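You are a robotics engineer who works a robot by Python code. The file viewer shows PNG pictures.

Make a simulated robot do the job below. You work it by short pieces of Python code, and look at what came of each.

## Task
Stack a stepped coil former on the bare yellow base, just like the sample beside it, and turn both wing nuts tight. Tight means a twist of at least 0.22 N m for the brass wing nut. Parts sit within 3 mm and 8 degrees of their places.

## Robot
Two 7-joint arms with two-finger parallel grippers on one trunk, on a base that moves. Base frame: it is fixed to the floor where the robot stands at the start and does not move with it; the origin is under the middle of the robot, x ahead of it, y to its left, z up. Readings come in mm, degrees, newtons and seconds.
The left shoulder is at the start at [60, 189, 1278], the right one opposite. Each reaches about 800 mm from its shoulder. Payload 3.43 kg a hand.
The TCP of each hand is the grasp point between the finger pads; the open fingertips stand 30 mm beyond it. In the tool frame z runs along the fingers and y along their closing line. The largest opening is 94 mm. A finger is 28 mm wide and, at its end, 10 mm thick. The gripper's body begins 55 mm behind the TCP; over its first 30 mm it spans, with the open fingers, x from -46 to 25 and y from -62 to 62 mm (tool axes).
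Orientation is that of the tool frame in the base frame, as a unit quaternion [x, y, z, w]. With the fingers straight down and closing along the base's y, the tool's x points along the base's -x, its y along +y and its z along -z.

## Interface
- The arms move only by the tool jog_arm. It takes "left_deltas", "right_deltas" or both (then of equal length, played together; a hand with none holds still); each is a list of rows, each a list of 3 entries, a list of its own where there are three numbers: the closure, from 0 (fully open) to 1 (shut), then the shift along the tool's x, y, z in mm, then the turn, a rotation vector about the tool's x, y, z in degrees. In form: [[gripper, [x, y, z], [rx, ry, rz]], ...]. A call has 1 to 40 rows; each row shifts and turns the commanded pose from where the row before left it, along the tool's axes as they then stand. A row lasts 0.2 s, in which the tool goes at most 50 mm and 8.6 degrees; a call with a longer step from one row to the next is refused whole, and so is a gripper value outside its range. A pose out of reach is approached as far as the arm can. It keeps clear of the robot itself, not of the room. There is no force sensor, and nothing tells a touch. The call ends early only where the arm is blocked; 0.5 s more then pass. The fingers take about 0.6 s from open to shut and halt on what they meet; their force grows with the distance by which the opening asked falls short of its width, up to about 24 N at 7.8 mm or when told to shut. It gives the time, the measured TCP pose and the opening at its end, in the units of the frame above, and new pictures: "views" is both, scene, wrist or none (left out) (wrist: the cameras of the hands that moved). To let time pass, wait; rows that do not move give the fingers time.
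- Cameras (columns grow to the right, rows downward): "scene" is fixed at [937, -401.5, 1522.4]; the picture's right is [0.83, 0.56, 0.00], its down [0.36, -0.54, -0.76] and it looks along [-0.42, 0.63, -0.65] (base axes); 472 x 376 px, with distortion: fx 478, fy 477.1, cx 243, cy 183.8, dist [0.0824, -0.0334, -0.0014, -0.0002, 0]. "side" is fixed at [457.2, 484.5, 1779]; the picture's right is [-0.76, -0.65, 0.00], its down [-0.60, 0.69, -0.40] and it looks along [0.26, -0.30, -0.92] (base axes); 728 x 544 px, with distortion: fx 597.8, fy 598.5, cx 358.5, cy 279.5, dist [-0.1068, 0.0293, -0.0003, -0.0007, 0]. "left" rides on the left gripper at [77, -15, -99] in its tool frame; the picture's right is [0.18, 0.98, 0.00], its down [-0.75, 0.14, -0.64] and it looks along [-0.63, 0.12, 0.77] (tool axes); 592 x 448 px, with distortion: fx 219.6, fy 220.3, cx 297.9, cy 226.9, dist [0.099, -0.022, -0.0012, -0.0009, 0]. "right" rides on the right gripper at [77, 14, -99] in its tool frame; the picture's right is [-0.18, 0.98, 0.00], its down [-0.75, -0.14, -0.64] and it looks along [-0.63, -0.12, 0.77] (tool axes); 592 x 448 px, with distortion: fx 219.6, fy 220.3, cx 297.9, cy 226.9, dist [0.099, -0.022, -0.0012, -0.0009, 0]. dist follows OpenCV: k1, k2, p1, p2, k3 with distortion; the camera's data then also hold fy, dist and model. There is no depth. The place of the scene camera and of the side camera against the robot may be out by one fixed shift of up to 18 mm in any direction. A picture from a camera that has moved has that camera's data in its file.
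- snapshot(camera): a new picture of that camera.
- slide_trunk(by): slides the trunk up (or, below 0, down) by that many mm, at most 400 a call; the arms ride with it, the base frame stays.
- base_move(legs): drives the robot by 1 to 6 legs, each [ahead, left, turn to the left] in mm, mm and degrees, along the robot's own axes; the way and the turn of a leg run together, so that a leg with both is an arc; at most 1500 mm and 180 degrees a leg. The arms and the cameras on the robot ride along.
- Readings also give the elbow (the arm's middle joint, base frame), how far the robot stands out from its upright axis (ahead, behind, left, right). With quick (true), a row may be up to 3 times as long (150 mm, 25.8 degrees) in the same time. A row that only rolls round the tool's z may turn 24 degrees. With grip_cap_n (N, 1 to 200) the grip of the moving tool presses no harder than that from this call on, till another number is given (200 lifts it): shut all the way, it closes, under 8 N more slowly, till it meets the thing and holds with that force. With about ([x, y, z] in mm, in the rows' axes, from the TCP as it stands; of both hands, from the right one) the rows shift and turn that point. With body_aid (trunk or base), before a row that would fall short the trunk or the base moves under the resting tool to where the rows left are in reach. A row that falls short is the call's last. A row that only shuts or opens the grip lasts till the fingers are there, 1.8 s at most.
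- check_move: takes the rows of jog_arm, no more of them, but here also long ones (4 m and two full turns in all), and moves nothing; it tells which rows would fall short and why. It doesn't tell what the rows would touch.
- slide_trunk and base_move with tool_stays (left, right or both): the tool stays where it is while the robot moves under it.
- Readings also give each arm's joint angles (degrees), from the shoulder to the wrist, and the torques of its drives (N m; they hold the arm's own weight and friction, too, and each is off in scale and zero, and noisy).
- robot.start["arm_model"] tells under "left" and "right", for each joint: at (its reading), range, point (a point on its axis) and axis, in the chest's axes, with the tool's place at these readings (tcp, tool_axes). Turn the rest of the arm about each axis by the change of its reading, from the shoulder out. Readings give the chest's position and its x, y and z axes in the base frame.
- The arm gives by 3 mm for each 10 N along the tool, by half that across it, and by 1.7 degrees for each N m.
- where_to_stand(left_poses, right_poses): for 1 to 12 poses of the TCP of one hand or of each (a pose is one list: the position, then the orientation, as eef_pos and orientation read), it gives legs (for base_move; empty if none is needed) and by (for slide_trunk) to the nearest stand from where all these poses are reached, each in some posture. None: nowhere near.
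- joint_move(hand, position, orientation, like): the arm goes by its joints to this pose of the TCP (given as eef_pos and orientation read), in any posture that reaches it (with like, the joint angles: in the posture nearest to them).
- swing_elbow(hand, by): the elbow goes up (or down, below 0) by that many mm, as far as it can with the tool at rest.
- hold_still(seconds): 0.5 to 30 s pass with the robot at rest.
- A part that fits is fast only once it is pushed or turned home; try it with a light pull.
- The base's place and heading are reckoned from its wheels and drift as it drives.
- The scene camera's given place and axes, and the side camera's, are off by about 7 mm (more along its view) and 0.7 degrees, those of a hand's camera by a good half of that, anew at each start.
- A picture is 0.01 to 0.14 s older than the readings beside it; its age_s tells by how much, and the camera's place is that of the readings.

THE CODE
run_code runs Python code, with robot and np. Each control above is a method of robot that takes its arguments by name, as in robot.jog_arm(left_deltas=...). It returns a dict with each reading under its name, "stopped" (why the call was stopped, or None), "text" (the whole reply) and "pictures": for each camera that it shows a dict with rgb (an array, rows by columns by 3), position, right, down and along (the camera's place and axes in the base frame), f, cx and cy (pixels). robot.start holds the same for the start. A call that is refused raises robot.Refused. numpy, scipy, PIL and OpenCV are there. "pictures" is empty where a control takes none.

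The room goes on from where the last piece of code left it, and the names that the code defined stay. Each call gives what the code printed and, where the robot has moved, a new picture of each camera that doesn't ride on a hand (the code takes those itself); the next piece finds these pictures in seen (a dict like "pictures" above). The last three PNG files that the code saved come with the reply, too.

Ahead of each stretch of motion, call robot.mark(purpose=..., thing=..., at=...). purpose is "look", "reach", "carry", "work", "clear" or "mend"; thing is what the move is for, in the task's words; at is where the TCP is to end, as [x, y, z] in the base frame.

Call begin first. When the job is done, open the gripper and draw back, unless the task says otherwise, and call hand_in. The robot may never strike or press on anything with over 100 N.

Request:
begin()

```text
The code runs in /workdir/runs/start0.
time_s: 0.0
left_eef_pos: [387.0, 411.3, 1089.2]
left_orientation: [-0.001, 1.0, -0.001, -0.001]
left_finger_gap: 94.0
left_joint angles: [34.2, 28.8, 17.3, 100.3, 0.0, 33.5, -34.2]
left_joint torques: [1.33, -12.53, -9.21, -2.18, 0.0, 0.04, 0.18]
left_elbow: [240.3, 310.1, 1502.9]
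right_eef_pos: [348.2, -35.5, 1163.3]
right_orientation: [0.0, 1.0, 0.0, -0.001]
right_finger_gap: 93.9
right_joint angles: [-27.9, 11.4, 14.2, 116.5, 0.0, 37.8, 27.9]
right_joint torques: [-0.02, -9.27, -7.31, -3.94, -0.06, 0.03, -0.05]
right_elbow: [174.7, -126.7, 1563.6]
trunk travel left (down, up): [-850.0, 140.0]
robot x, y, heading: [-0.2, -0.8, -0.0]
stands out: [442.0, 230.0, 473.0, 276.0]
chest position: [1.8, 1.8, 1276.5]
chest axes: [[1.0, 0.0, -0.0013], [0.0, 1.0, -0.0011], [0.0013, 0.0011, 1.0]]
at 0 s; pictures: scene, side
```

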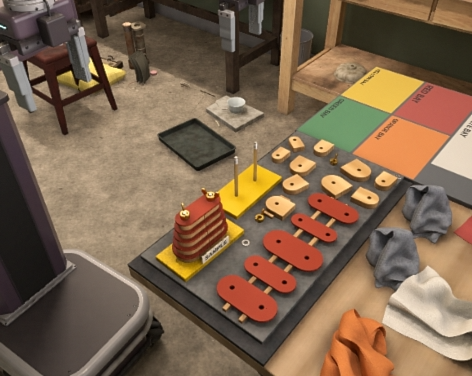

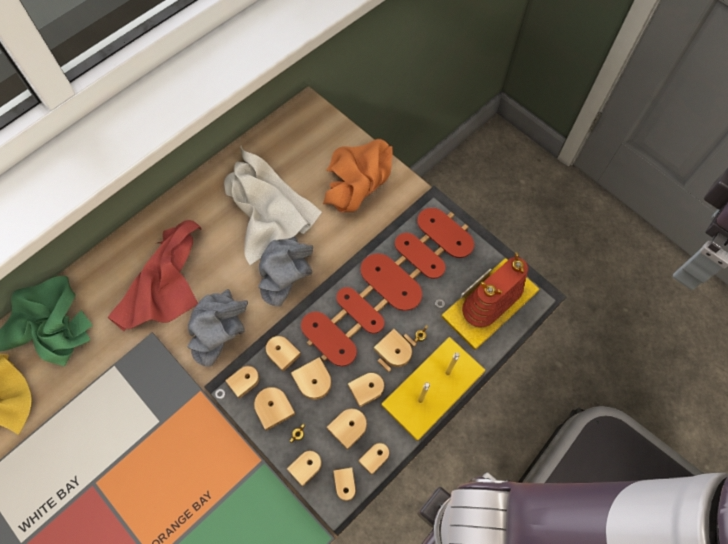

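```python
import numpy as np, cv2, json
from PIL import Image
print(robot.start.keys())
print(robot.start['text'])
for k,v in robot.start['pictures'].items():
    print(k,{a:b for a,b in v.items() if a!='rgb'})
print(robot.start['arm_model'])
def up(img,box,s,name):
    x0,y0,x1,y1=box
    c=img[y0:y1,x0:x1]
    c=cv2.resize(c,None,fx=s,fy=s,interpolation=cv2.INTER_CUBIC)
    Image.fromarray(c).save(name)
P0=robot.start['pictures']
up(P0['scene']['rgb'],(140,120,420,340),4,'a.png')
up(P0['side']['rgb'],(195,180,570,540),3,'b.png')
```

```text
dict_keys(['stopped', 'text', 'time_s', 'left_eef_pos', 'left_orientation', 'left_finger_gap', 'left_joint angles', 'left_joint torques', 'left_elbow', 'right_eef_pos', 'right_orientation', 'right_finger_gap', 'right_joint angles', 'right_joint torques', 'right_elbow', 'trunk travel left (down, up)', 'robot x, y, heading', 'stands out', 'chest position', 'chest axes', 'pictures', 'arm_model'])
time_s: 0.0
left_eef_pos: [387.0, 411.3, 1089.2]
left_orientation: [-0.001, 1.0, -0.001, -0.001]
left_finger_gap: 94.0
left_joint angles: [34.2, 28.8, 17.3, 100.3, 0.0, 33.5, -34.2]
left_joint torques: [1.33, -12.53, -9.21, -2.18, 0.0, 0.04, 0.18]
left_elbow: [240.3, 310.1, 1502.9]
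right_eef_pos: [348.2, -35.5, 1163.3]
right_orientation: [0.0, 1.0, 0.0, -0.001]
right_finger_gap: 93.9
right_joint angles: [-27.9, 11.4, 14.2, 116.5, 0.0, 37.8, 27.9]
right_joint torques: [-0.02, -9.27, -7.31, -3.94, -0.06, 0.03, -0.05]
right_elbow: [174.7, -126.7, 1563.6]
trunk travel left (down, up): [-850.0, 140.0]
robot x, y, heading: [-0.2, -0.8, -0.0]
stands out: [442.0, 230.0, 473.0, 276.0]
chest position: [1.8, 1.8, 1276.5]
chest axes: [[1.0, 0.0, -0.0013], [0.0, 1.0, -0.0011], [0.0013, 0.0011, 1.0]]
scene {'position': array([ 937. , -401.5, 1522.4]), 'right': array([0.8311, 0.5561, 0.    ]), 'down': array([ 0.3641, -0.5441, -0.7559]), 'along': array([-0.4204,  0.6282, -0.6547]), 'f': 478.0, 'cx': 243.0, 'cy': 183.8, 'fy': 477.1, 'dist': array([ 0.0824, -0.0334, -0.0014, -0.0002,  0.    ]), 'model': 'radial', 'age_s': 0.041}
right {'position': array([ 272.1,  -20.1, 1262.8]), 'right': array([ 0.1836,  0.983 , -0.0029]), 'down': array([ 0.7547, -0.139 ,  0.6411]), 'along': array([ 0.6298, -0.1199, -0.7675]), 'f': 219.6, 'cx': 297.9, 'cy': 226.9, 'fy': 220.3, 'dist': array([ 0.099 , -0.022 , -0.0012, -0.0009,  0.    ]), 'model': 'radial', 'age_s': 0.041}
left {'position': array([ 309.8,  397.4, 1189.3]), 'right': array([-1.849e-01,  9.827e-01,  3.000e-04]), 'down': array([0.7537, 0.1416, 0.6418]), 'along': array([ 0.6306,  0.1189, -0.7669]), 'f': 219.6, 'cx': 297.9, 'cy': 226.9, 'fy': 220.3, 'dist': array([ 0.099 , -0.022 , -0.0012, -0.0009,  0.    ]), 'model': 'radial', 'age_s': 0.054}
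side {'position': array([ 457.2,  484.5, 1779. ]), 'right': array([-0.7581, -0.6522,  0.    ]), 'down': array([-0.5977,  0.6948, -0.4   ]), 'along': array([ 0.2609, -0.3032, -0.9165]), 'f': 597.8, 'cx': 358.5, 'cy': 279.5, 'fy': 598.5, 'dist': array([-0.1068,  0.0293, -0.0003, -0.0007,  0.    ]), 'model': 'radial', 'age_s': 0.043}
{'left': {'at': [34.17, 28.83, 17.34, 100.29, 0.0, 33.53, -34.17], 'range': [[-129.0, 129.0], [-18.0, 155.0], [-26.0, 95.0], [2.0, 147.0], [-164.0, 164.0], [-115.0, 55.0], [-172.0, 172.0]], 'point': [[58.5, 187.6, -99.3], [58.4, 187.4, 0.7], [121.5, 230.3, 139.9], [236.1, 308.0, 225.0], [299.6, 351.2, 172.2], [383.9, 408.4, 19.0], [384.0, 408.5, -51.0]], 'axis': [[-0.0013, -0.0011, 1.0], [-0.5616, 0.8274, 0.0002], [-0.5616, 0.8274, 0.0002], [-0.5616, 0.8274, 0.0002], [-0.4582, -0.3112, 0.8326], [-0.5616, 0.8274, 0.0002], [-0.0014, -0.0012, 1.0]], 'slides': [False, False, False, False, False, False, False], 'tcp': [384.2, 408.6, -186.0], 'tool_axes': [[-1.0, 0.0, -0.0014], [0.0, 1.0, 0.0012], [0.0014, 0.0012, -1.0]]}, 'right': {'at': [-27.93, 11.39, 14.22, 116.54, -0.01, 37.84, 27.93], 'range': [[-129.0, 129.0], [-18.0, 155.0], [-26.0, 95.0], [2.0, 147.0], [-164.0, 164.0], [-115.0, 55.0], [-172.0, 172.0]], 'point': [[58.5, -190.1, -99.7], [58.4, -190.2, 0.3], [85.9, -175.7, 156.0], [173.9, -129.0, 284.3], [245.1, -91.3, 237.4], [345.0, -38.3, 92.4], [345.1, -38.2, 22.4]], 'axis': [[0.0013, 0.0011, -1.0], [-0.4685, 0.8835, 0.0004], [-0.4685, 0.8835, 0.0004], [-0.4685, 0.8835, 0.0004], [0.5432, 0.2883, -0.7886], [-0.4685, 0.8834, 0.0003], [0.0015, 0.0011, -1.0]], 'slides': [False, False, False, False, False, False, False], 'tcp': [345.3, -38.0, -112.6], 'tool_axes': [[-1.0, -0.0001, -0.0015], [-0.0001, 1.0, 0.0011], [0.0015, 0.0011, -1.0]]}}
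at 0 s; pictures: a.png, b.png
```

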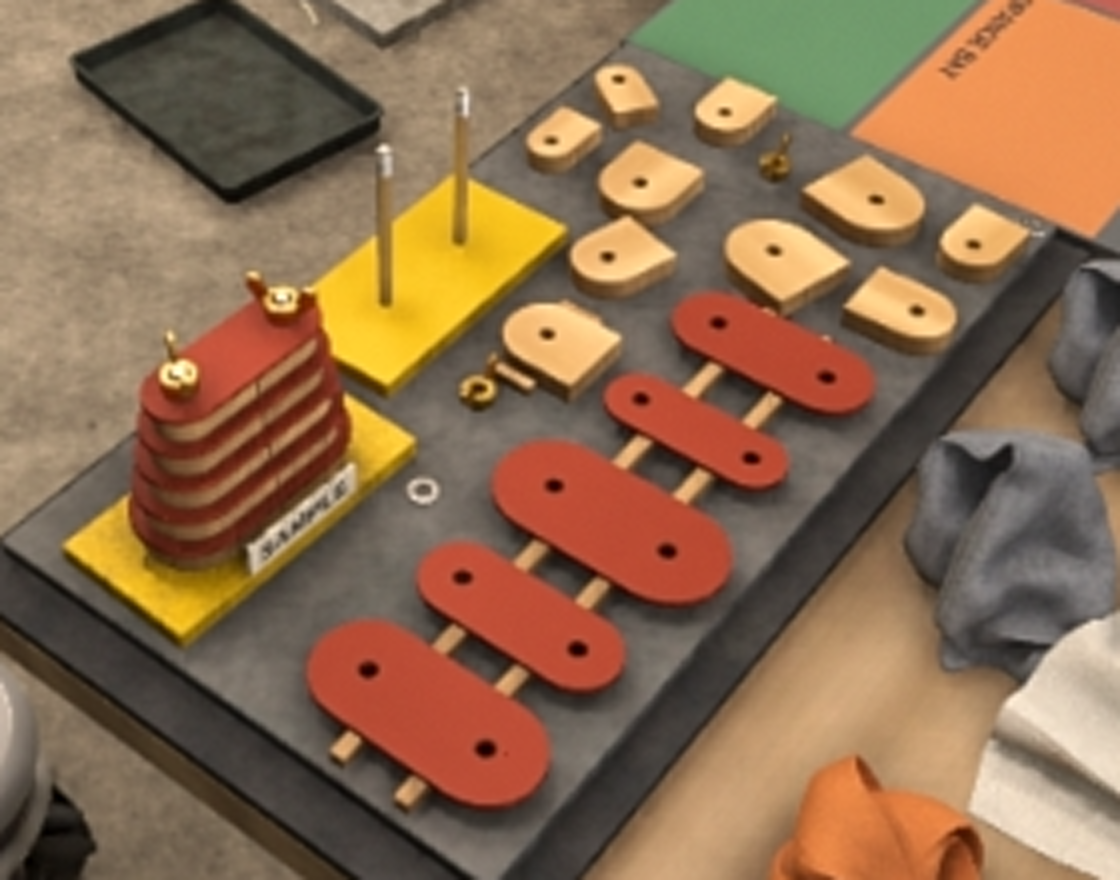

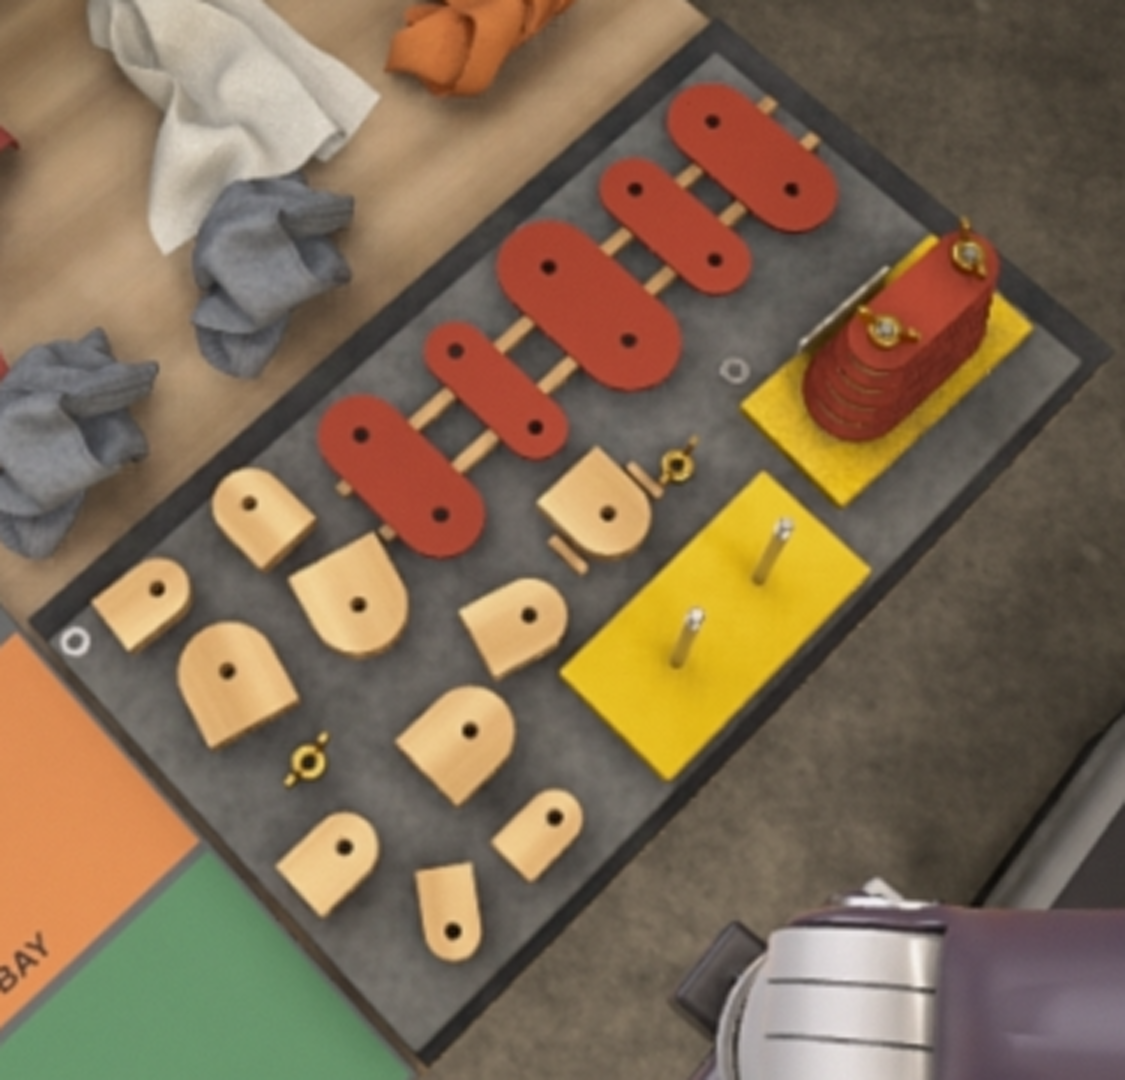

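```python
up(P0['left']['rgb'],(0,0,592,448),2,'a.png')
up(P0['right']['rgb'],(0,0,592,448),2,'b.png')
up(P0['scene']['rgb'],(150,170,260,285),9,'c.png')
```

```text
at 0 s; pictures: a.png, b.png, c.png
```

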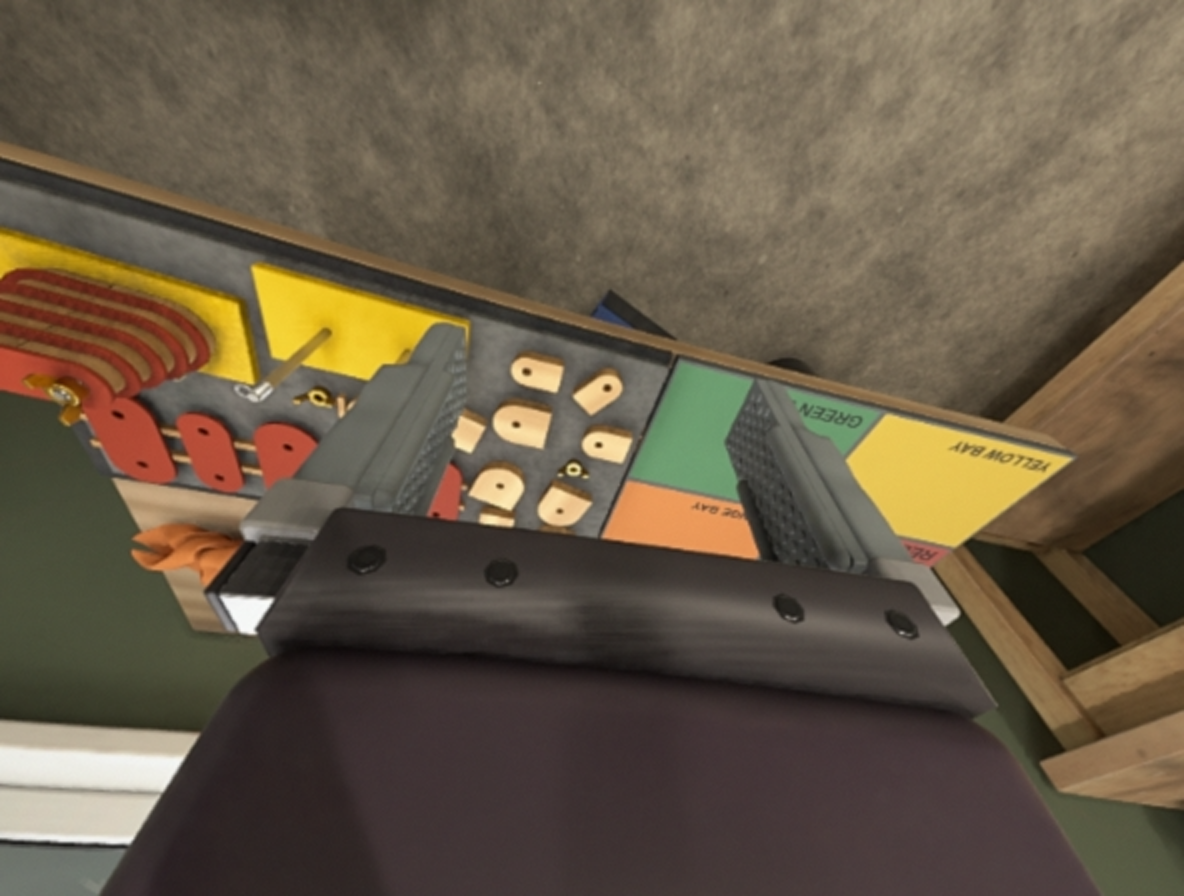

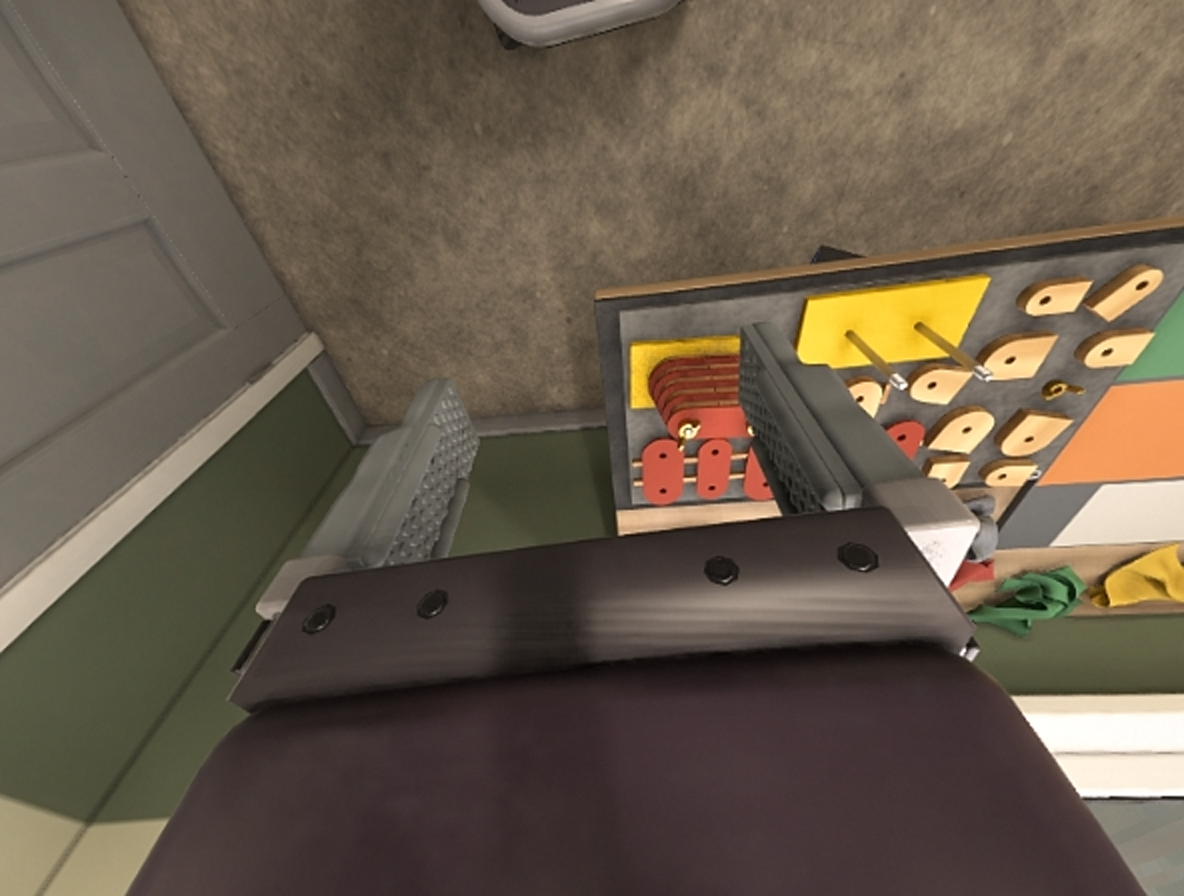

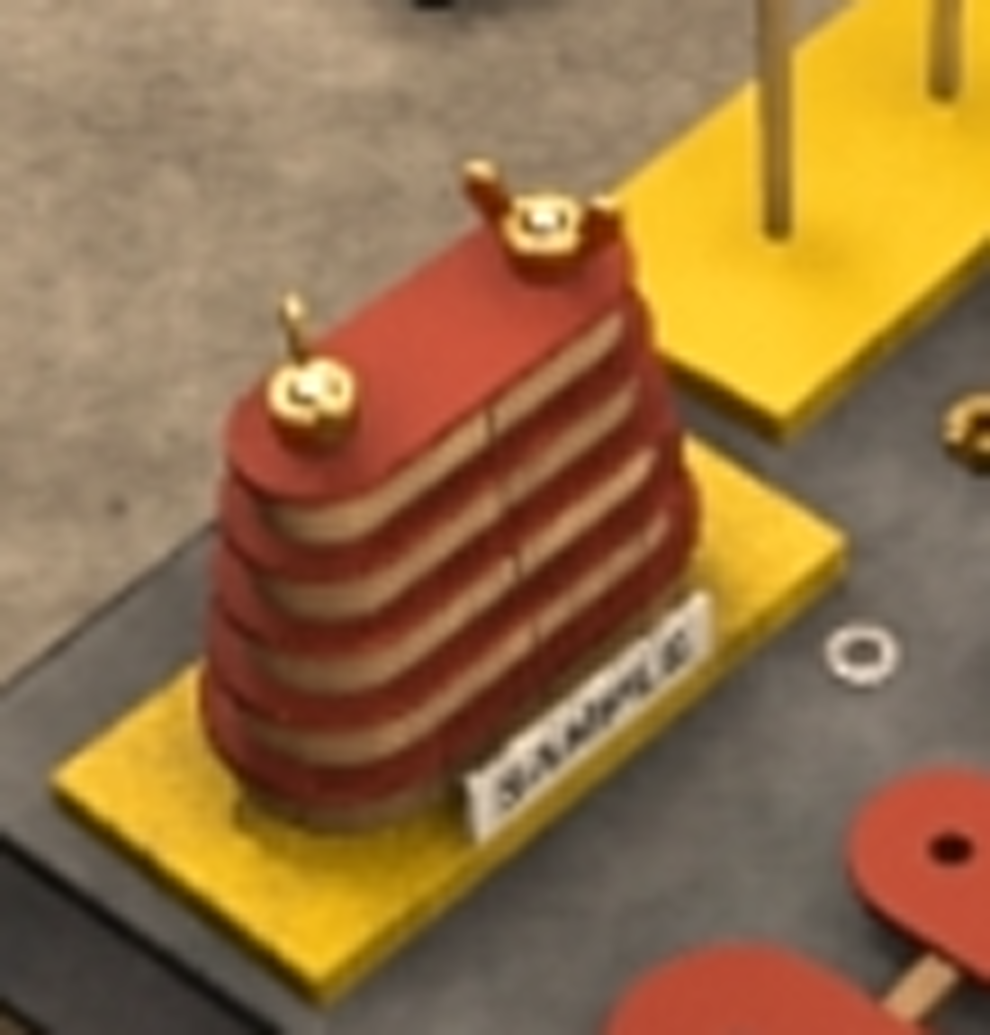

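```python
from scipy.spatial.transform import Rotation as Rot
from scipy.optimize import least_squares
class Cam:
    def __init__(s,p):
        s.rgb=p['rgb']; s.pos=np.array(p['position'],float)
        R=np.array([p['right'],p['down'],p['along']],float)
        u,_,vt=np.linalg.svd(R); s.R=u@vt
        s.K=np.array([[p['f'],0,p['cx']],[0,p['fy'],p['cy']],[0,0,1.]]); s.dist=np.array(p['dist'],float)
    def copy(s):
        import copy; return copy.copy(s)
    def corr(s,d):
        c=s.copy(); c.pos=s.pos+s.R.T@np.array(d[:3]); c.R=Rot.from_rotvec(np.radians(d[3:6])).as_matrix()@s.R; return c
    def proj(s,X):
        X=np.asarray(X,float); sh=X.shape
        q=(X.reshape(-1,3)-s.pos)@s.R.T
        x=q[:,0]/q[:,2]; y=q[:,1]/q[:,2]; r2=x*x+y*y
        k1,k2,p1,p2,k3=s.dist
        f=1+k1*r2+k2*r2*r2+k3*r2**3
        xd=x*f+2*p1*x*y+p2*(r2+2*x*x); yd=y*f+p1*(r2+2*y*y)+2*p2*x*y
        return np.stack([s.K[0,0]*xd+s.K[0,2],s.K[1,1]*yd+s.K[1,2]],-1).reshape(sh[:-1]+(2,))
    def ray(s,uv):
        uv=np.asarray(uv,float); sh=uv.shape
        n=cv2.undistortPointsIter(uv.reshape(-1,1,2),s.K,s.dist,None,None,(3,50,1e-9)).reshape(-1,2)
        d=np.c_[n,np.ones(len(n))]@s.R
        d/=np.linalg.norm(d,axis=1)[:,None]
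        return d.reshape(sh[:-1]+(3,))
    def onz(s,uv,z):
        d=s.ray(uv); t=(z-s.pos[2])/d[...,2]
        return s.pos+d*t[...,None]
def tri(obs):
    A=np.zeros((3,3));b=np.zeros(3)
    for c,uv in obs:
        d=c.ray(uv); M=np.eye(3)-np.outer(d,d); A+=M; b+=M@c.pos
    X=np.linalg.solve(A,b)
    return X,[np.round(c.proj(X)-np.array(uv),1) for c,uv in obs]
C0={k:Cam(v) for k,v in P0.items()}
def zoom(img,box,s,name=None,grid=10,pts=None):
    x0,y0,x1,y1=box
    M=np.array([[1/s,0,x0],[0,1/s,y0]])
    c=cv2.warpAffine(img,M,(int((x1-x0)*s),int((y1-y0)*s)),flags=cv2.INTER_CUBIC|cv2.WARP_INVERSE_MAP).copy()
    if grid:
        for x in range((x0//grid+1)*grid,x1,grid):
            cv2.line(c,(int((x-x0)*s),0),(int((x-x0)*s),8),(0,255,255),1); 
            if (x//grid)%2==0: cv2.putText(c,str(x),(int((x-x0)*s)-12,20),0,0.4,(0,255,255),1)
        for y in range((y0//grid+1)*grid,y1,grid):
            cv2.line(c,(0,int((y-y0)*s)),(8,int((y-y0)*s)),(0,255,255),1); 
            if (y//grid)%2==0: cv2.putText(c,str(y),(10,int((y-y0)*s)+4),0,0.4,(0,255,255),1)
    if pts is not None:
        for p in np.asarray(pts).reshape(-1,2):
            cv2.circle(c,(int(round((p[0]-x0)*s*16)),int(round((p[1]-y0)*s*16))),16,(0,255,0),-1,cv2.LINE_AA,4)
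    if name: Image.fromarray(c).save(name)
    return c
# rough correspondences (from enlarged views)
sc=lambda x,y:(140+(x+.5)/4-.5,120+(y+.5)/4-.5)
sd=lambda x,y:(195+(x+.5)/3-.5,180+(y+.5)/3-.5)
pairs={'p1a':((368,669),(791,189)),'p1b':((486,748),(712,121)),'p2a':((462,577),(714,260)),'p2b':((577,649),(635,189)),
'p3a':((554,485),(628,340)),'p3b':((667,551),(548,267)),'p4a':((641,398),(535,427)),'p4b':((751,458),(455,350)),
'p5a':((718,322),(440,514)),'p5b':((827,377),(361,434)),
'b1':((547,334),(608,513)),'b2':((608,257),(529,614)),'b3':((640,182),(470,730)),'b4':((551,140),(554,817)),'b5':((619,78),(453,931)),
'b6':((725,111),(344,847)),'b7':((773,250),(358,604)),'b8':((876,199),(227,670)),'b9':((917,310),(249,503)),'b10':((973,244),(157,589)),
'w1':((422,490),(734,370)),'w2':((1034,226),(75,641)),'n1':((478,388),(677,465)),'n2':((773,163),(308,762)),
'r1t':((384,150),(785,524)),'r2t':((462,92),(695,613)),'r1b':((386,303),(760,581)),'r2b':((460,241),(678,664)),
's1':((178,372),(968,254)),'s2':((283,297),(885,329)),'yb1':((388,386),(763,471)),'yb2':((568,228),(561,673)),'yb3':((461,174),(668,779))}
for k,(a,b) in pairs.items():
    X,e=tri([(C0['scene'],sc(*a)),(C0['side'],sd(*b))]); print(k,X.round(1),e)
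zoom(P0['side']['rgb'],(440,240,550,350),9,'a.png')
zoom(P0['side']['rgb'],(360,310,450,390),11,'b.png')
zoom(P0['left']['rgb'],(0,120,200,260),6,'c.png')
```

```text
p1a [636.9   9.2 846.9] [array([-0.8, -0.1]), array([-0.8, -0.1])]
p1b [700.1   3.7 846.7] [array([-1. , -0.1]), array([-0.9, -0.2])]
p2a [643.1  74.7 846.5] [array([-0.7, -0.1]), array([-0.8, -0.1])]
p2b [706.2  68.7 846.5] [array([-0.8, -0.1]), array([-0.8, -0.2])]
p3a [649.4 145.5 846.9] [array([-0.7, -0. ]), array([-0.8, -0.2])]
p3b [712.6 140.  846.1] [array([-0.7, -0. ]), array([-0.7, -0.2])]
p4a [655.7 219.2 847.2] [array([-0.7, -0. ]), array([-0.9, -0.2])]
p4b [719.  213.3 846.8] [array([-0.6, -0. ]), array([-0.7, -0.2])]
p5a [662.3 290.5 847.1] [array([-0.6, -0. ]), array([-0.7, -0.2])]
p5b [725.7 284.5 846.7] [array([-0.7,  0. ]), array([-0.8, -0.2])]
b1 [593.9 231.7 848.9] [array([-0.8, -0.1]), array([-1. , -0.2])]
b2 [590.4 301.7 849.1] [array([-0.7, -0. ]), array([-0.9, -0.2])]
b3 [573.8 367.9 849.3] [array([-0.6, -0. ]), array([-0.8, -0.2])]
b4 [512.5 373.4 849.6] [array([-0.5, -0. ]), array([-0.8, -0.2])]
b5 [514.9 448.9 849.5] [array([-0.6, -0. ]), array([-1. , -0.2])]
b6 [583.2 453.9 849.6] [array([-0.6,  0. ]), array([-0.9, -0.2])]
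b7 [661.8 356.2 849.1] [array([-0.4,  0. ]), array([-0.5, -0.2])]
b8 [689.9 427.2 849.1] [array([-0.4,  0. ]), array([-0.6, -0.2])]
b9 [744.2 353.7 849.1] [array([-0.6,  0. ]), array([-0.7, -0.2])]
b10 [748.4 420.4 848.7] [array([-0.5,  0. ]), array([-0.6, -0.2])]
w1 [594.2 116.5 836. ] [array([-0.5, -0. ]), array([-0.5, -0.1])]
w2 [766.3 469.  835.7] [array([-0.8,  0.1]), array([-1. , -0.3])]
n1 [582.9 184.  843. ] [array([-0.5, -0. ]), array([-0.7, -0.1])]
n2 [626.1 433.7 842.6] [array([-0.1,  0. ]), array([-0.1, -0. ])]
r1t [510.7 207.4 948.3] [array([-0.6, -0.1]), array([-0.8, -0.1])]
r2t [516.5 269.6 948. ] [array([-0.4, -0. ]), array([-0.6, -0.1])]
r1b [509.2 207.7 845.9] [array([-1.1, -0.1]), array([-1.4, -0.2])]
r2b [514.7 271.1 846.5] [array([-1. , -0.1]), array([-1.4, -0.3])]
s1 [525.1  30.6 947.7] [array([-0.6, -0.1]), array([-0.7, -0. ])]
s2 [533.8  93.4 948.3] [array([-0.8, -0.1]), array([-1. , -0.1])]
yb1 [545.3 157.4 845.8] [array([-1. , -0.1]), array([-1.2, -0.2])]
yb2 [558.1 314.2 845.7] [array([-0.8, -0. ]), array([-1.1, -0.3])]
yb3 [482.2 321.3 845.8] [array([-1.3, -0.1]), array([-2. , -0.4])]
at 0 s; pictures: a.png, b.png, c.png
```

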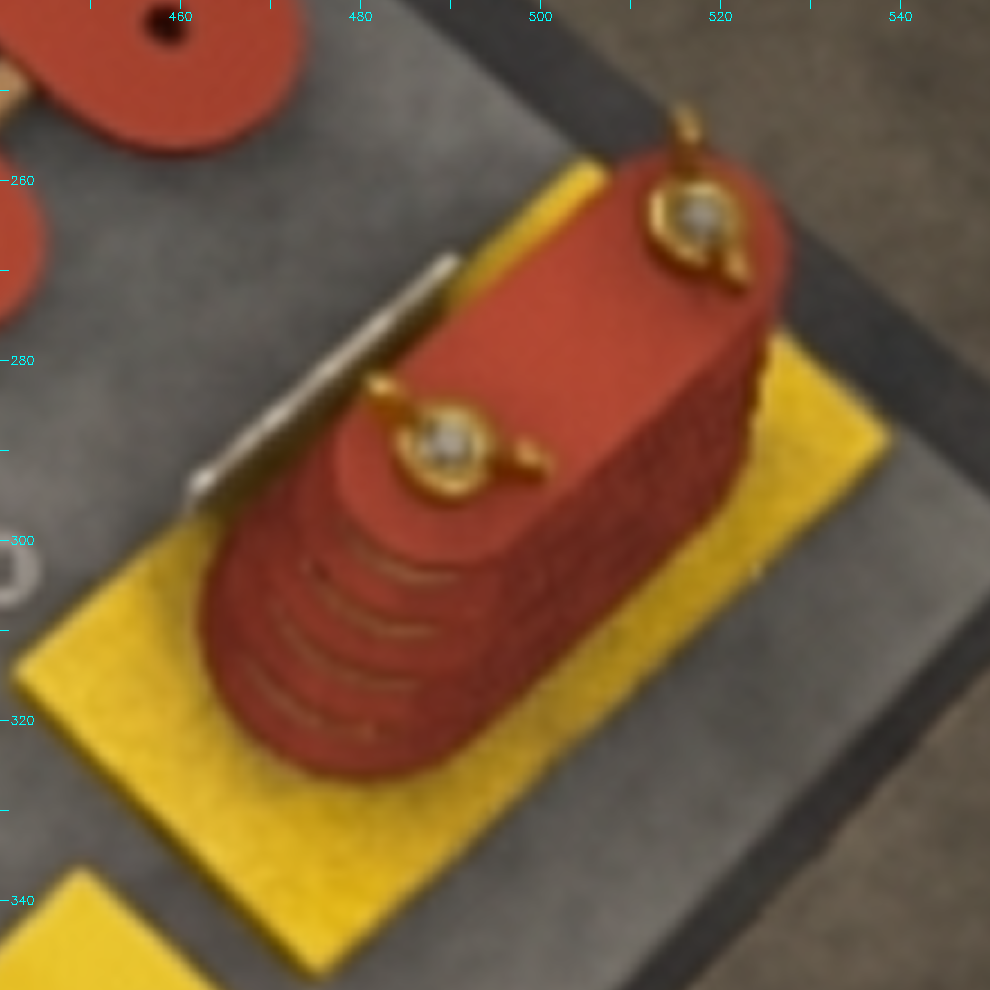

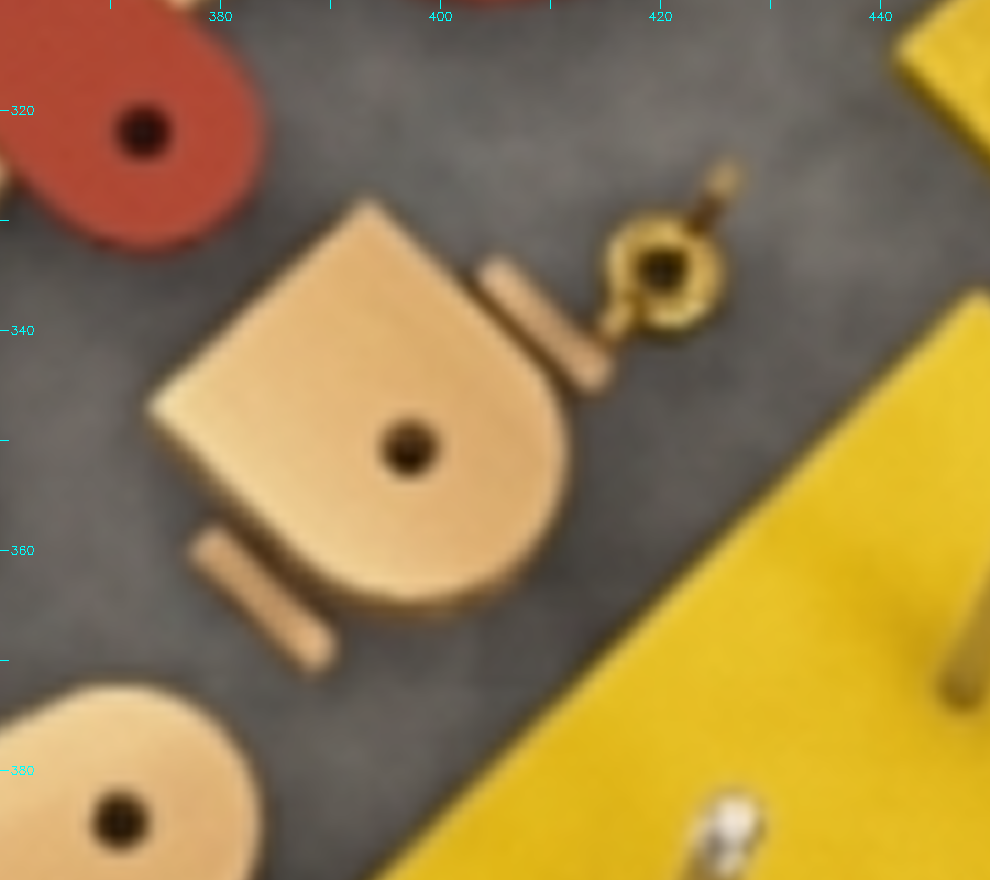

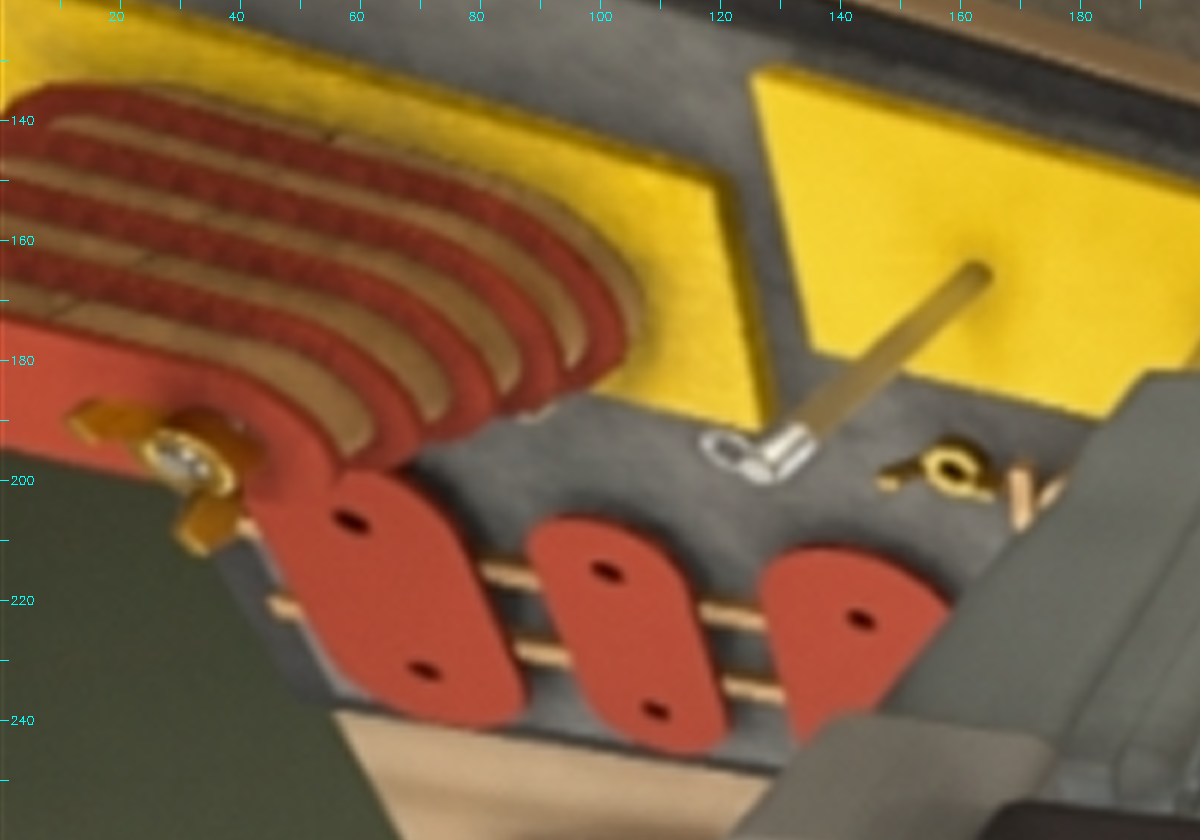

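```python
def ortho(c,z,xr,yr,s):
    # top view: picture up = +x, picture left = +y
    xs=np.arange(xr[1],xr[0],-1/s); ys=np.arange(yr[1],yr[0],-1/s)
    Y,X=np.meshgrid(ys,xs)
    W=np.stack([X,Y,np.full_like(X,z)],-1)
    uv=c.proj(W).astype(np.float32)
    q=(W-c.pos)@c.R.T
    bad=(q[...,2]<1)|((q[...,0]**2+q[...,1]**2)>3.6*q[...,2]**2)
    uv[bad]=-10
    o=cv2.remap(c.rgb,uv[...,0],uv[...,1],cv2.INTER_CUBIC)
    return o
def grid(o,xr,yr,s,g=50):
    o=o.copy()
    for x in range(int(np.ceil(xr[0]/g)*g),int(xr[1]),g):
        r=int((xr[1]-x)*s); cv2.line(o,(0,r),(12,r),(0,255,255),1); cv2.putText(o,str(x),(14,r+4),0,0.4,(0,255,255),1)
    for y in range(int(np.ceil(yr[0]/g)*g),int(yr[1]),g):
        r=int((yr[1]-y)*s); cv2.line(o,(r,0),(r,12),(0,255,255),1); cv2.putText(o,str(y),(r-12,24),0,0.4,(0,255,255),1)
    return o
xr=(400,820);yr=(-90,530)
Image.fromarray(grid(ortho(C0['side'],848,xr,yr,2),xr,yr,2)).save('a.png')
zoom(P0['scene']['rgb'],(0,0,472,376),2.6,'b.png',grid=20)
zoom(P0['scene']['rgb'],(232,180,312,260),12,'c.png')
for nm,uv in [('table corner',(565,297)),('mat corner',(555,299)),('mat l',(338,532))]:
    print(nm,C0['side'].onz(uv,833))
for z in (150,200,250,300):
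    print(z,C0['side'].onz([(590,408),(607,406),(625,412),(522,482),(705,475)],z).round(0)[:,:2].tolist(), C0['right'].onz([(270,23),(250,15),(340,2)],z).round(0)[:,:2].tolist(), C0['scene'].onz([(150,325),(152,310),(80,250)],z).round(0)[:,:2].tolist())
print(tri([(C0['left'],(305,146)),(C0['right'],(411,123))]))
```

```text
table corner [434.48351392 -36.1569804  833.        ]
mat corner [445.87399404 -21.52434174 833.        ]
mat l [483.42706533 500.45781099 833.        ]
150 [[181.0, -179.0], [146.0, -215.0], [97.0, -233.0], [214.0, 106.0], [-169.0, -229.0]] [[233.0, -117.0], [202.0, -182.0], [229.0, 132.0]] [[195.0, 164.0], [162.0, 210.0], [-240.0, 260.0]]
200 [[189.0, -158.0], [156.0, -193.0], [109.0, -211.0], [222.0, 117.0], [-149.0, -207.0]] [[234.0, -113.0], [205.0, -174.0], [231.0, 125.0]] [[222.0, 144.0], [190.0, 188.0], [-197.0, 236.0]]
250 [[198.0, -138.0], [165.0, -172.0], [120.0, -189.0], [229.0, 129.0], [-130.0, -186.0]] [[236.0, -109.0], [208.0, -167.0], [233.0, 118.0]] [[249.0, 123.0], [219.0, 166.0], [-155.0, 212.0]]
300 [[206.0, -118.0], [175.0, -150.0], [131.0, -167.0], [236.0, 140.0], [-111.0, -164.0]] [[238.0, -104.0], [211.0, -160.0], [235.0, 111.0]] [[276.0, 102.0], [247.0, 143.0], [-112.0, 188.0]]
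(array([752.08277543, 522.52373446, -72.98613701]), [array([ 0.1, -0.4]), array([-0. ,  0.4])])
at 0 s; pictures: a.png, b.png, c.png
```

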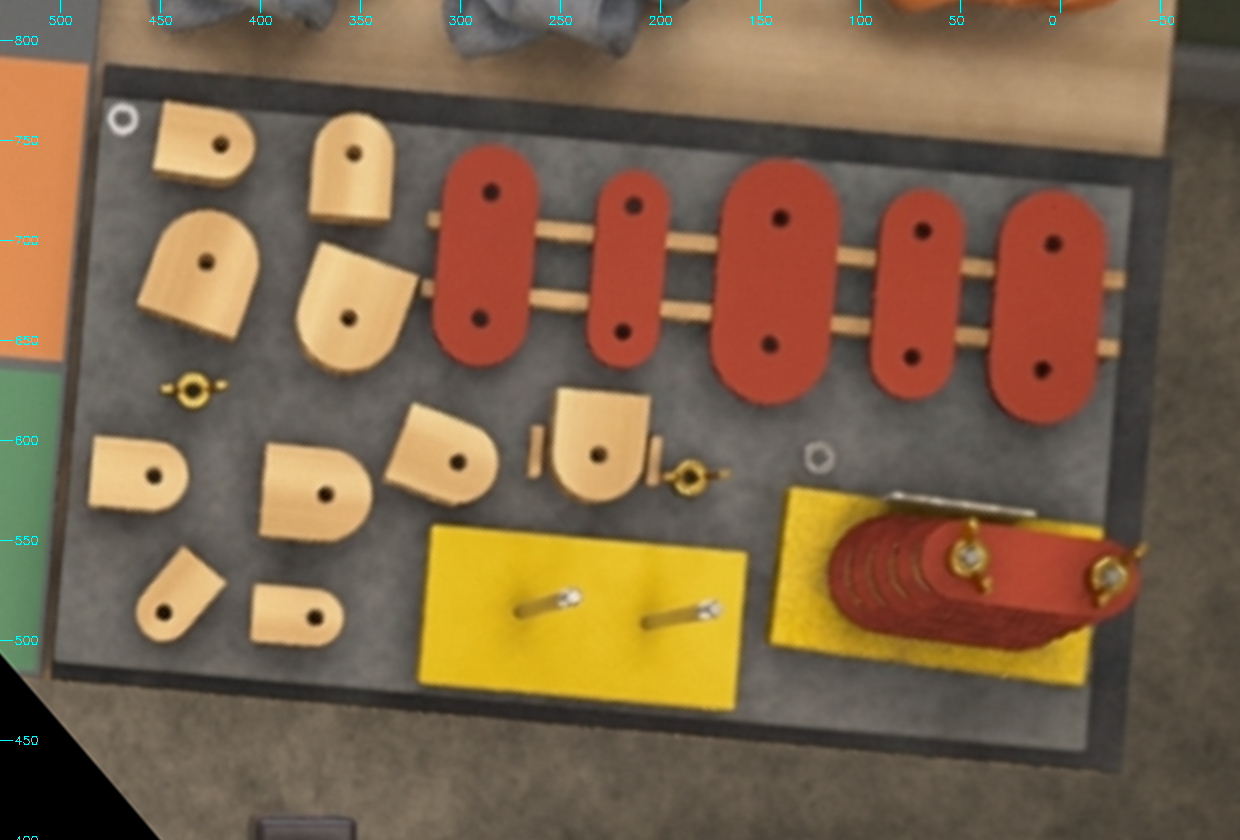

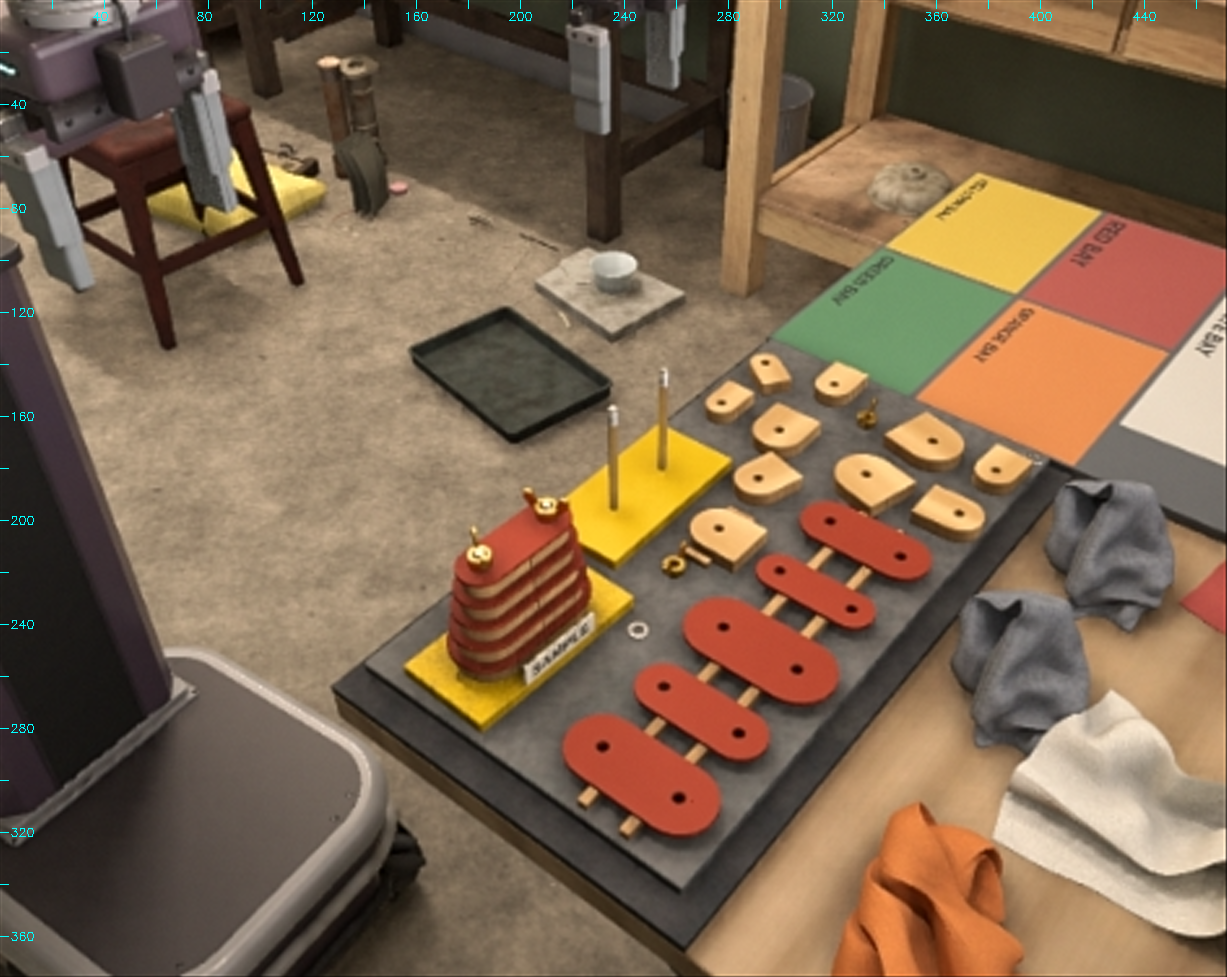

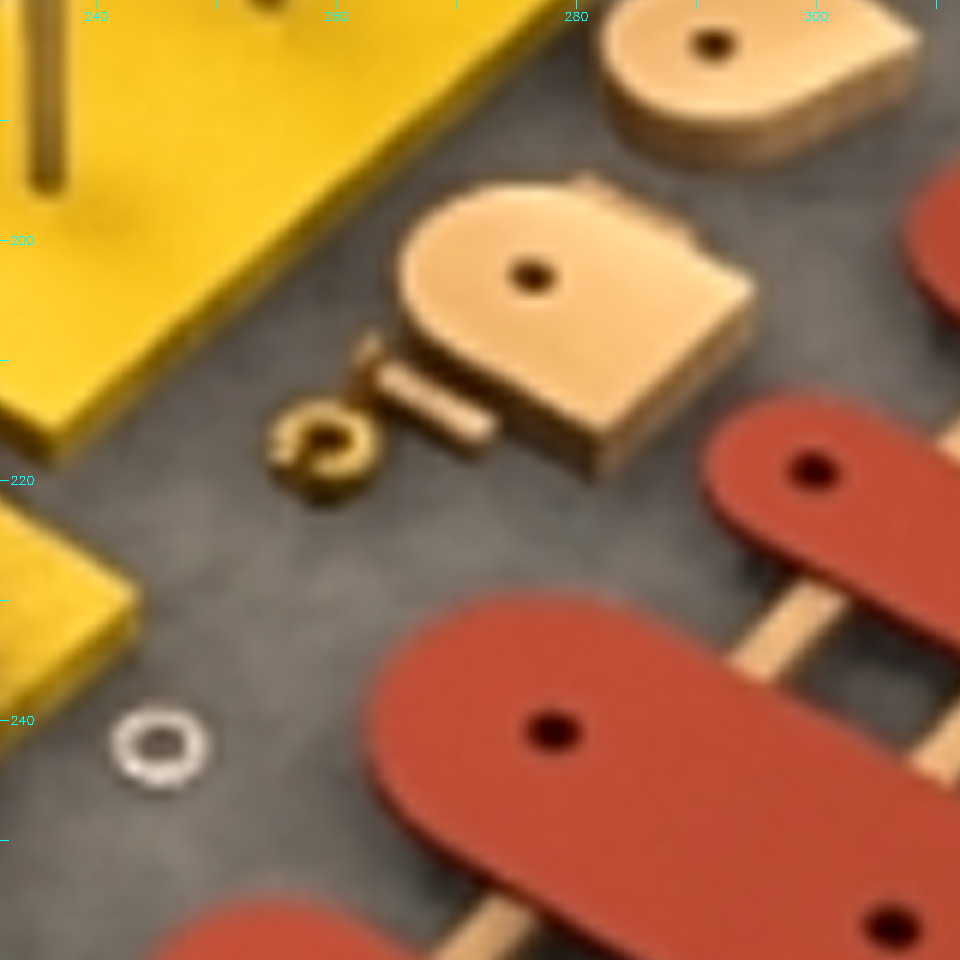

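```python
from scipy.ndimage import map_coordinates, gaussian_filter, gaussian_filter1d
def lin(img): return (img.astype(np.float32)/255)**2.2
def samp(img,uv,order=3):
    sh=uv.shape[:-1]
    u=uv[...,0].astype(np.float32).reshape(-1,sh[-1]); v=uv[...,1].astype(np.float32).reshape(-1,sh[-1])
    o=cv2.remap(img,u,v,cv2.INTER_CUBIC,borderMode=cv2.BORDER_REPLICATE)
    return o.reshape(sh+o.shape[2:])
def outline(kind,r,L,step=2.0,margin=2.0):
    # local frame: hole at 0 (block: flat face at +L); plate: holes at +-L. returns pts,normals,tag
    P=[];N=[];T=[]
    def arc(cx,a0,a1,t):
        n=24
        for a in np.linspace(a0,a1,n): P.append((cx+r*np.cos(a),r*np.sin(a)));N.append((np.cos(a),np.sin(a)));T.append(t)
    if kind=='b':
        arc(0,np.pi/2,1.5*np.pi,0)
        for s in (1,-1):
            for f in np.linspace(0.06,0.9,12): P.append((f*L,s*r));N.append((0,s));T.append(1)
        for f in np.linspace(-.85,.85,14): P.append((L,f*r));N.append((1,0));T.append(2)
    else:
        arc(-L,np.pi/2,1.5*np.pi,0); arc(L,-np.pi/2,np.pi/2,0)
        for s in (1,-1):
            for f in np.linspace(-.93,.93,20): P.append((f*L,s*r));N.append((0,s));T.append(1)
    return np.array(P),np.array(N,float),np.array(T)
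def place2(P,x,y,yaw,z):
    c,s=np.cos(np.radians(yaw)),np.sin(np.radians(yaw))
    return np.c_[x+c*P[:,0]-s*P[:,1],y+s*P[:,0]+c*P[:,1],np.full(len(P),z)]
def edges(c,X,X2,rng=3,feat=None,sign=-1):
    # X points, X2 points moved a bit outward. returns edge uv, normal in picture, strength
    uv=c.proj(X); n=c.proj(X2)-uv; n/=np.linalg.norm(n,axis=1)[:,None]
    t=np.arange(-rng,rng+.01,.125)
    g=uv[:,None,:]+n[:,None,:]*t[None,:,None]
    I=samp(c.rgb.astype(np.float32),g)
    F=I[...,0] if feat is None else feat(I)
    d=gaussian_filter1d(F,4,axis=1,order=1,mode='nearest')*8*sign
    k=np.clip(np.argmax(d,1),1,len(t)-2); i=np.arange(len(k))
    a,b,cc=d[i,k-1],d[i,k],d[i,k+1]
    off=np.clip(0.5*(a-cc)/np.minimum(a-2*b+cc,-1e-6),-1,1)
    s=t[k]+off*.125
    ok=(k>2)&(k<len(t)-3)&(uv[:,0]>3)&(uv[:,1]>3)&(uv[:,0]<c.rgb.shape[1]-4)&(uv[:,1]<c.rgb.shape[0]-4)
    return uv+n*s[:,None],n,b*ok
def normal_pts(X,Xn,Xt,c):
    pass
def circ(r,n=20):
    a=np.linspace(0,2*np.pi,n,endpoint=False); N=np.c_[np.cos(a),np.sin(a)]; return r*N,N
def img_edges(c,P,N,pose,rng,sign=-1,feat=None):
    # true picture normals through tangents
    X=place2(P,*pose); T=np.c_[-N[:,1],N[:,0]]
    uv=c.proj(X); tg=c.proj(place2(P+.1*T,*pose))-uv; no=c.proj(place2(P+.1*N,*pose))-uv
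    n=np.c_[tg[:,1],-tg[:,0]]; n/=np.linalg.norm(n,axis=1)[:,None]; n*=np.sign((n*no).sum(1))[:,None]
    return edges_uv(c,uv,n,rng,sign,feat)
def edges_uv(c,uv,n,rng,sign=-1,feat=None):
    t=np.arange(-rng,rng+.01,.125)
    g=uv[:,None,:]+n[:,None,:]*t[None,:,None]
    I=samp(c.rgb.astype(np.float32),g)
    F=I[...,0] if feat is None else feat(I)
    d=gaussian_filter1d(F,4,axis=1,order=1,mode='nearest')*8
    d=np.abs(d) if sign==0 else d*sign
    k=np.clip(np.argmax(d,1),1,len(t)-2); i=np.arange(len(k))
    a,b,cc=d[i,k-1],d[i,k],d[i,k+1]
    off=np.clip(0.5*(a-cc)/np.minimum(a-2*b+cc,-1e-6),-1,1)
    s=t[k]+off*.125
    ok=(k>2)&(k<len(t)-3)&(uv[:,0]>3)&(uv[:,1]>3)&(uv[:,0]<c.rgb.shape[1]-4)&(uv[:,1]<c.rgb.shape[0]-4)
    return uv+n*s[:,None],n,b*ok
def fit_part(c,kind,x,y,yaw,z,r,L,rh=4.2,it=4,rng=(4,3,2,2)):
    p=np.array([x,y,yaw,r,L,rh],float)
    for k in range(it):
        P,N,T=outline(kind,p[3],p[4])
        e,n,w=img_edges(c,P,N,(p[0],p[1],p[2],z),rng[k])
        hs=[0] if kind=='b' else [-1,1]
        H=[]
        for h in hs:
            Pc,Nc=circ(p[5]); H.append(img_edges(c,Pc+[h*p[4],0],Nc,(p[0],p[1],p[2],z),2,+1))
        def res(q):
            P,N,T=outline(kind,q[3],q[4])
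            r_=[((c.proj(place2(P,q[0],q[1],q[2],z))-e)*n).sum(1)*(w>8)]
            for h,(eh,nh,wh) in zip(hs,H):
                Pc,_=circ(q[5]); r_.append(((c.proj(place2(Pc+[h*q[4],0],q[0],q[1],q[2],z))-eh)*nh).sum(1)*(wh>8)*(0.7 if k else 0.2))
            return np.concatenate(r_)
        s=least_squares(res,p,loss='soft_l1',f_scale=.3); p=s.x
    return p,np.sqrt(np.mean(s.fun**2))
B0={'b1':(593.9,231.7,-5,24),'b2':(590.4,301.7,68,21),'b3':(573.8,367.9,87,24),'b4':(512.5,373.4,88,15),'b5':(514.9,448.9,-42,15),
'b6':(583.2,453.9,88,18),'b7':(661.8,356.2,-20,26),'b8':(689.9,427.2,160,26),'b9':(744.2,353.7,178,21),'b10':(748.4,420.4,82,18)}
PL0={'p1':(668.5,6.5,-5,27),'p2':(674.6,71.7,-5,21),'p3':(681,142.7,-5,30),'p4':(687.3,216.2,-5,18),'p5':(694,287.5,-5,24)}
FIT={}
for k,(x,y,yaw,r) in B0.items():
    for cn in ('side','scene'):
        p,e=fit_part(C0[cn],'b',x,y,yaw,849.2,r,31.5); FIT[k,cn]=p; print(k,cn,p.round(2),round(e,2))
for k,(x,y,yaw,r) in PL0.items():
    for cn in ('side','scene'):
        p,e=fit_part(C0[cn],'p',x,y,yaw,846.8,r,31.7); FIT[k,cn]=p; print(k,cn,p.round(2),round(e,2))
```

```text
b1 side [592.69 231.31  -5.54  22.97  31.49   4.01] 0.1
b1 scene [595.99 232.76  -6.18  23.76  30.74   3.64] 0.29
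b2 side [588.71 301.72  68.95  20.17  31.45   3.91] 0.16
b2 scene [591.32 302.75  69.45  20.32  31.13   3.77] 0.08
b3 side [572.69 367.62  85.34  23.08  31.39   3.78] 0.1
b3 scene [574.86 368.31  85.51  22.99  31.63   3.89] 0.07
b4 side [511.34 373.01  85.24  14.2   31.3    3.87] 0.09
b4 scene [513.6  373.91  85.15  14.12  31.65   3.75] 0.1
b5 side [513.84 448.19 -39.92  14.02  31.55   3.87] 0.09
b5 scene [516.04 449.04 -40.28  14.09  31.51   3.94] 0.08
b6 side [582.14 453.52  85.17  17.29  31.2    3.83] 0.1
b6 scene [584.19 454.33  85.2   17.12  31.31   3.78] 0.08
b7 side [660.98 355.86 -19.4   26.    31.37   3.94] 0.08
b7 scene [663.14 356.53 -19.88  26.03  31.4    3.82] 0.07
b8 side [688.87 427.   160.69  25.94  31.44   4.05] 0.07
b8 scene [690.62 427.42 160.65  26.05  31.29   4.01] 0.06
b9 side [743.   353.44 175.51  20.09  31.35   3.86] 0.09
b9 scene [744.95 353.69 175.7   20.06  31.23   3.68] 0.08
b10 side [747.53 420.1   80.62  17.15  31.21   4.01] 0.1
b10 scene [749.51 420.36  81.13  17.12  31.37   3.6 ] 0.08
p1 side [667.06   5.56  -5.02  26.69  31.56   4.03] 0.22
p1 scene [669.85   7.02  -5.39  26.68  31.57   4.01] 0.22
p2 side [673.5   70.82  -5.01  20.77  31.69   3.98] 0.15
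p2 scene [676.19  72.24  -5.47  20.81  31.43   3.96] 0.21
p3 side [679.96 141.84  -4.95  29.64  31.75   4.04] 0.27
p3 scene [682.24 143.37  -5.58  29.82  31.47   3.96] 0.3
p4 side [686.06 215.58  -5.09  17.71  31.65   4.12] 0.22
p4 scene [688.36 217.    -5.55  17.98  31.56   3.85] 0.26
p5 side [692.94 287.03  -4.97  23.74  31.61   4.14] 0.23
p5 scene [694.83 288.36  -5.59  23.99  31.45   4.06] 0.21
at 0 s; pictures: none, as the robot has not moved
```

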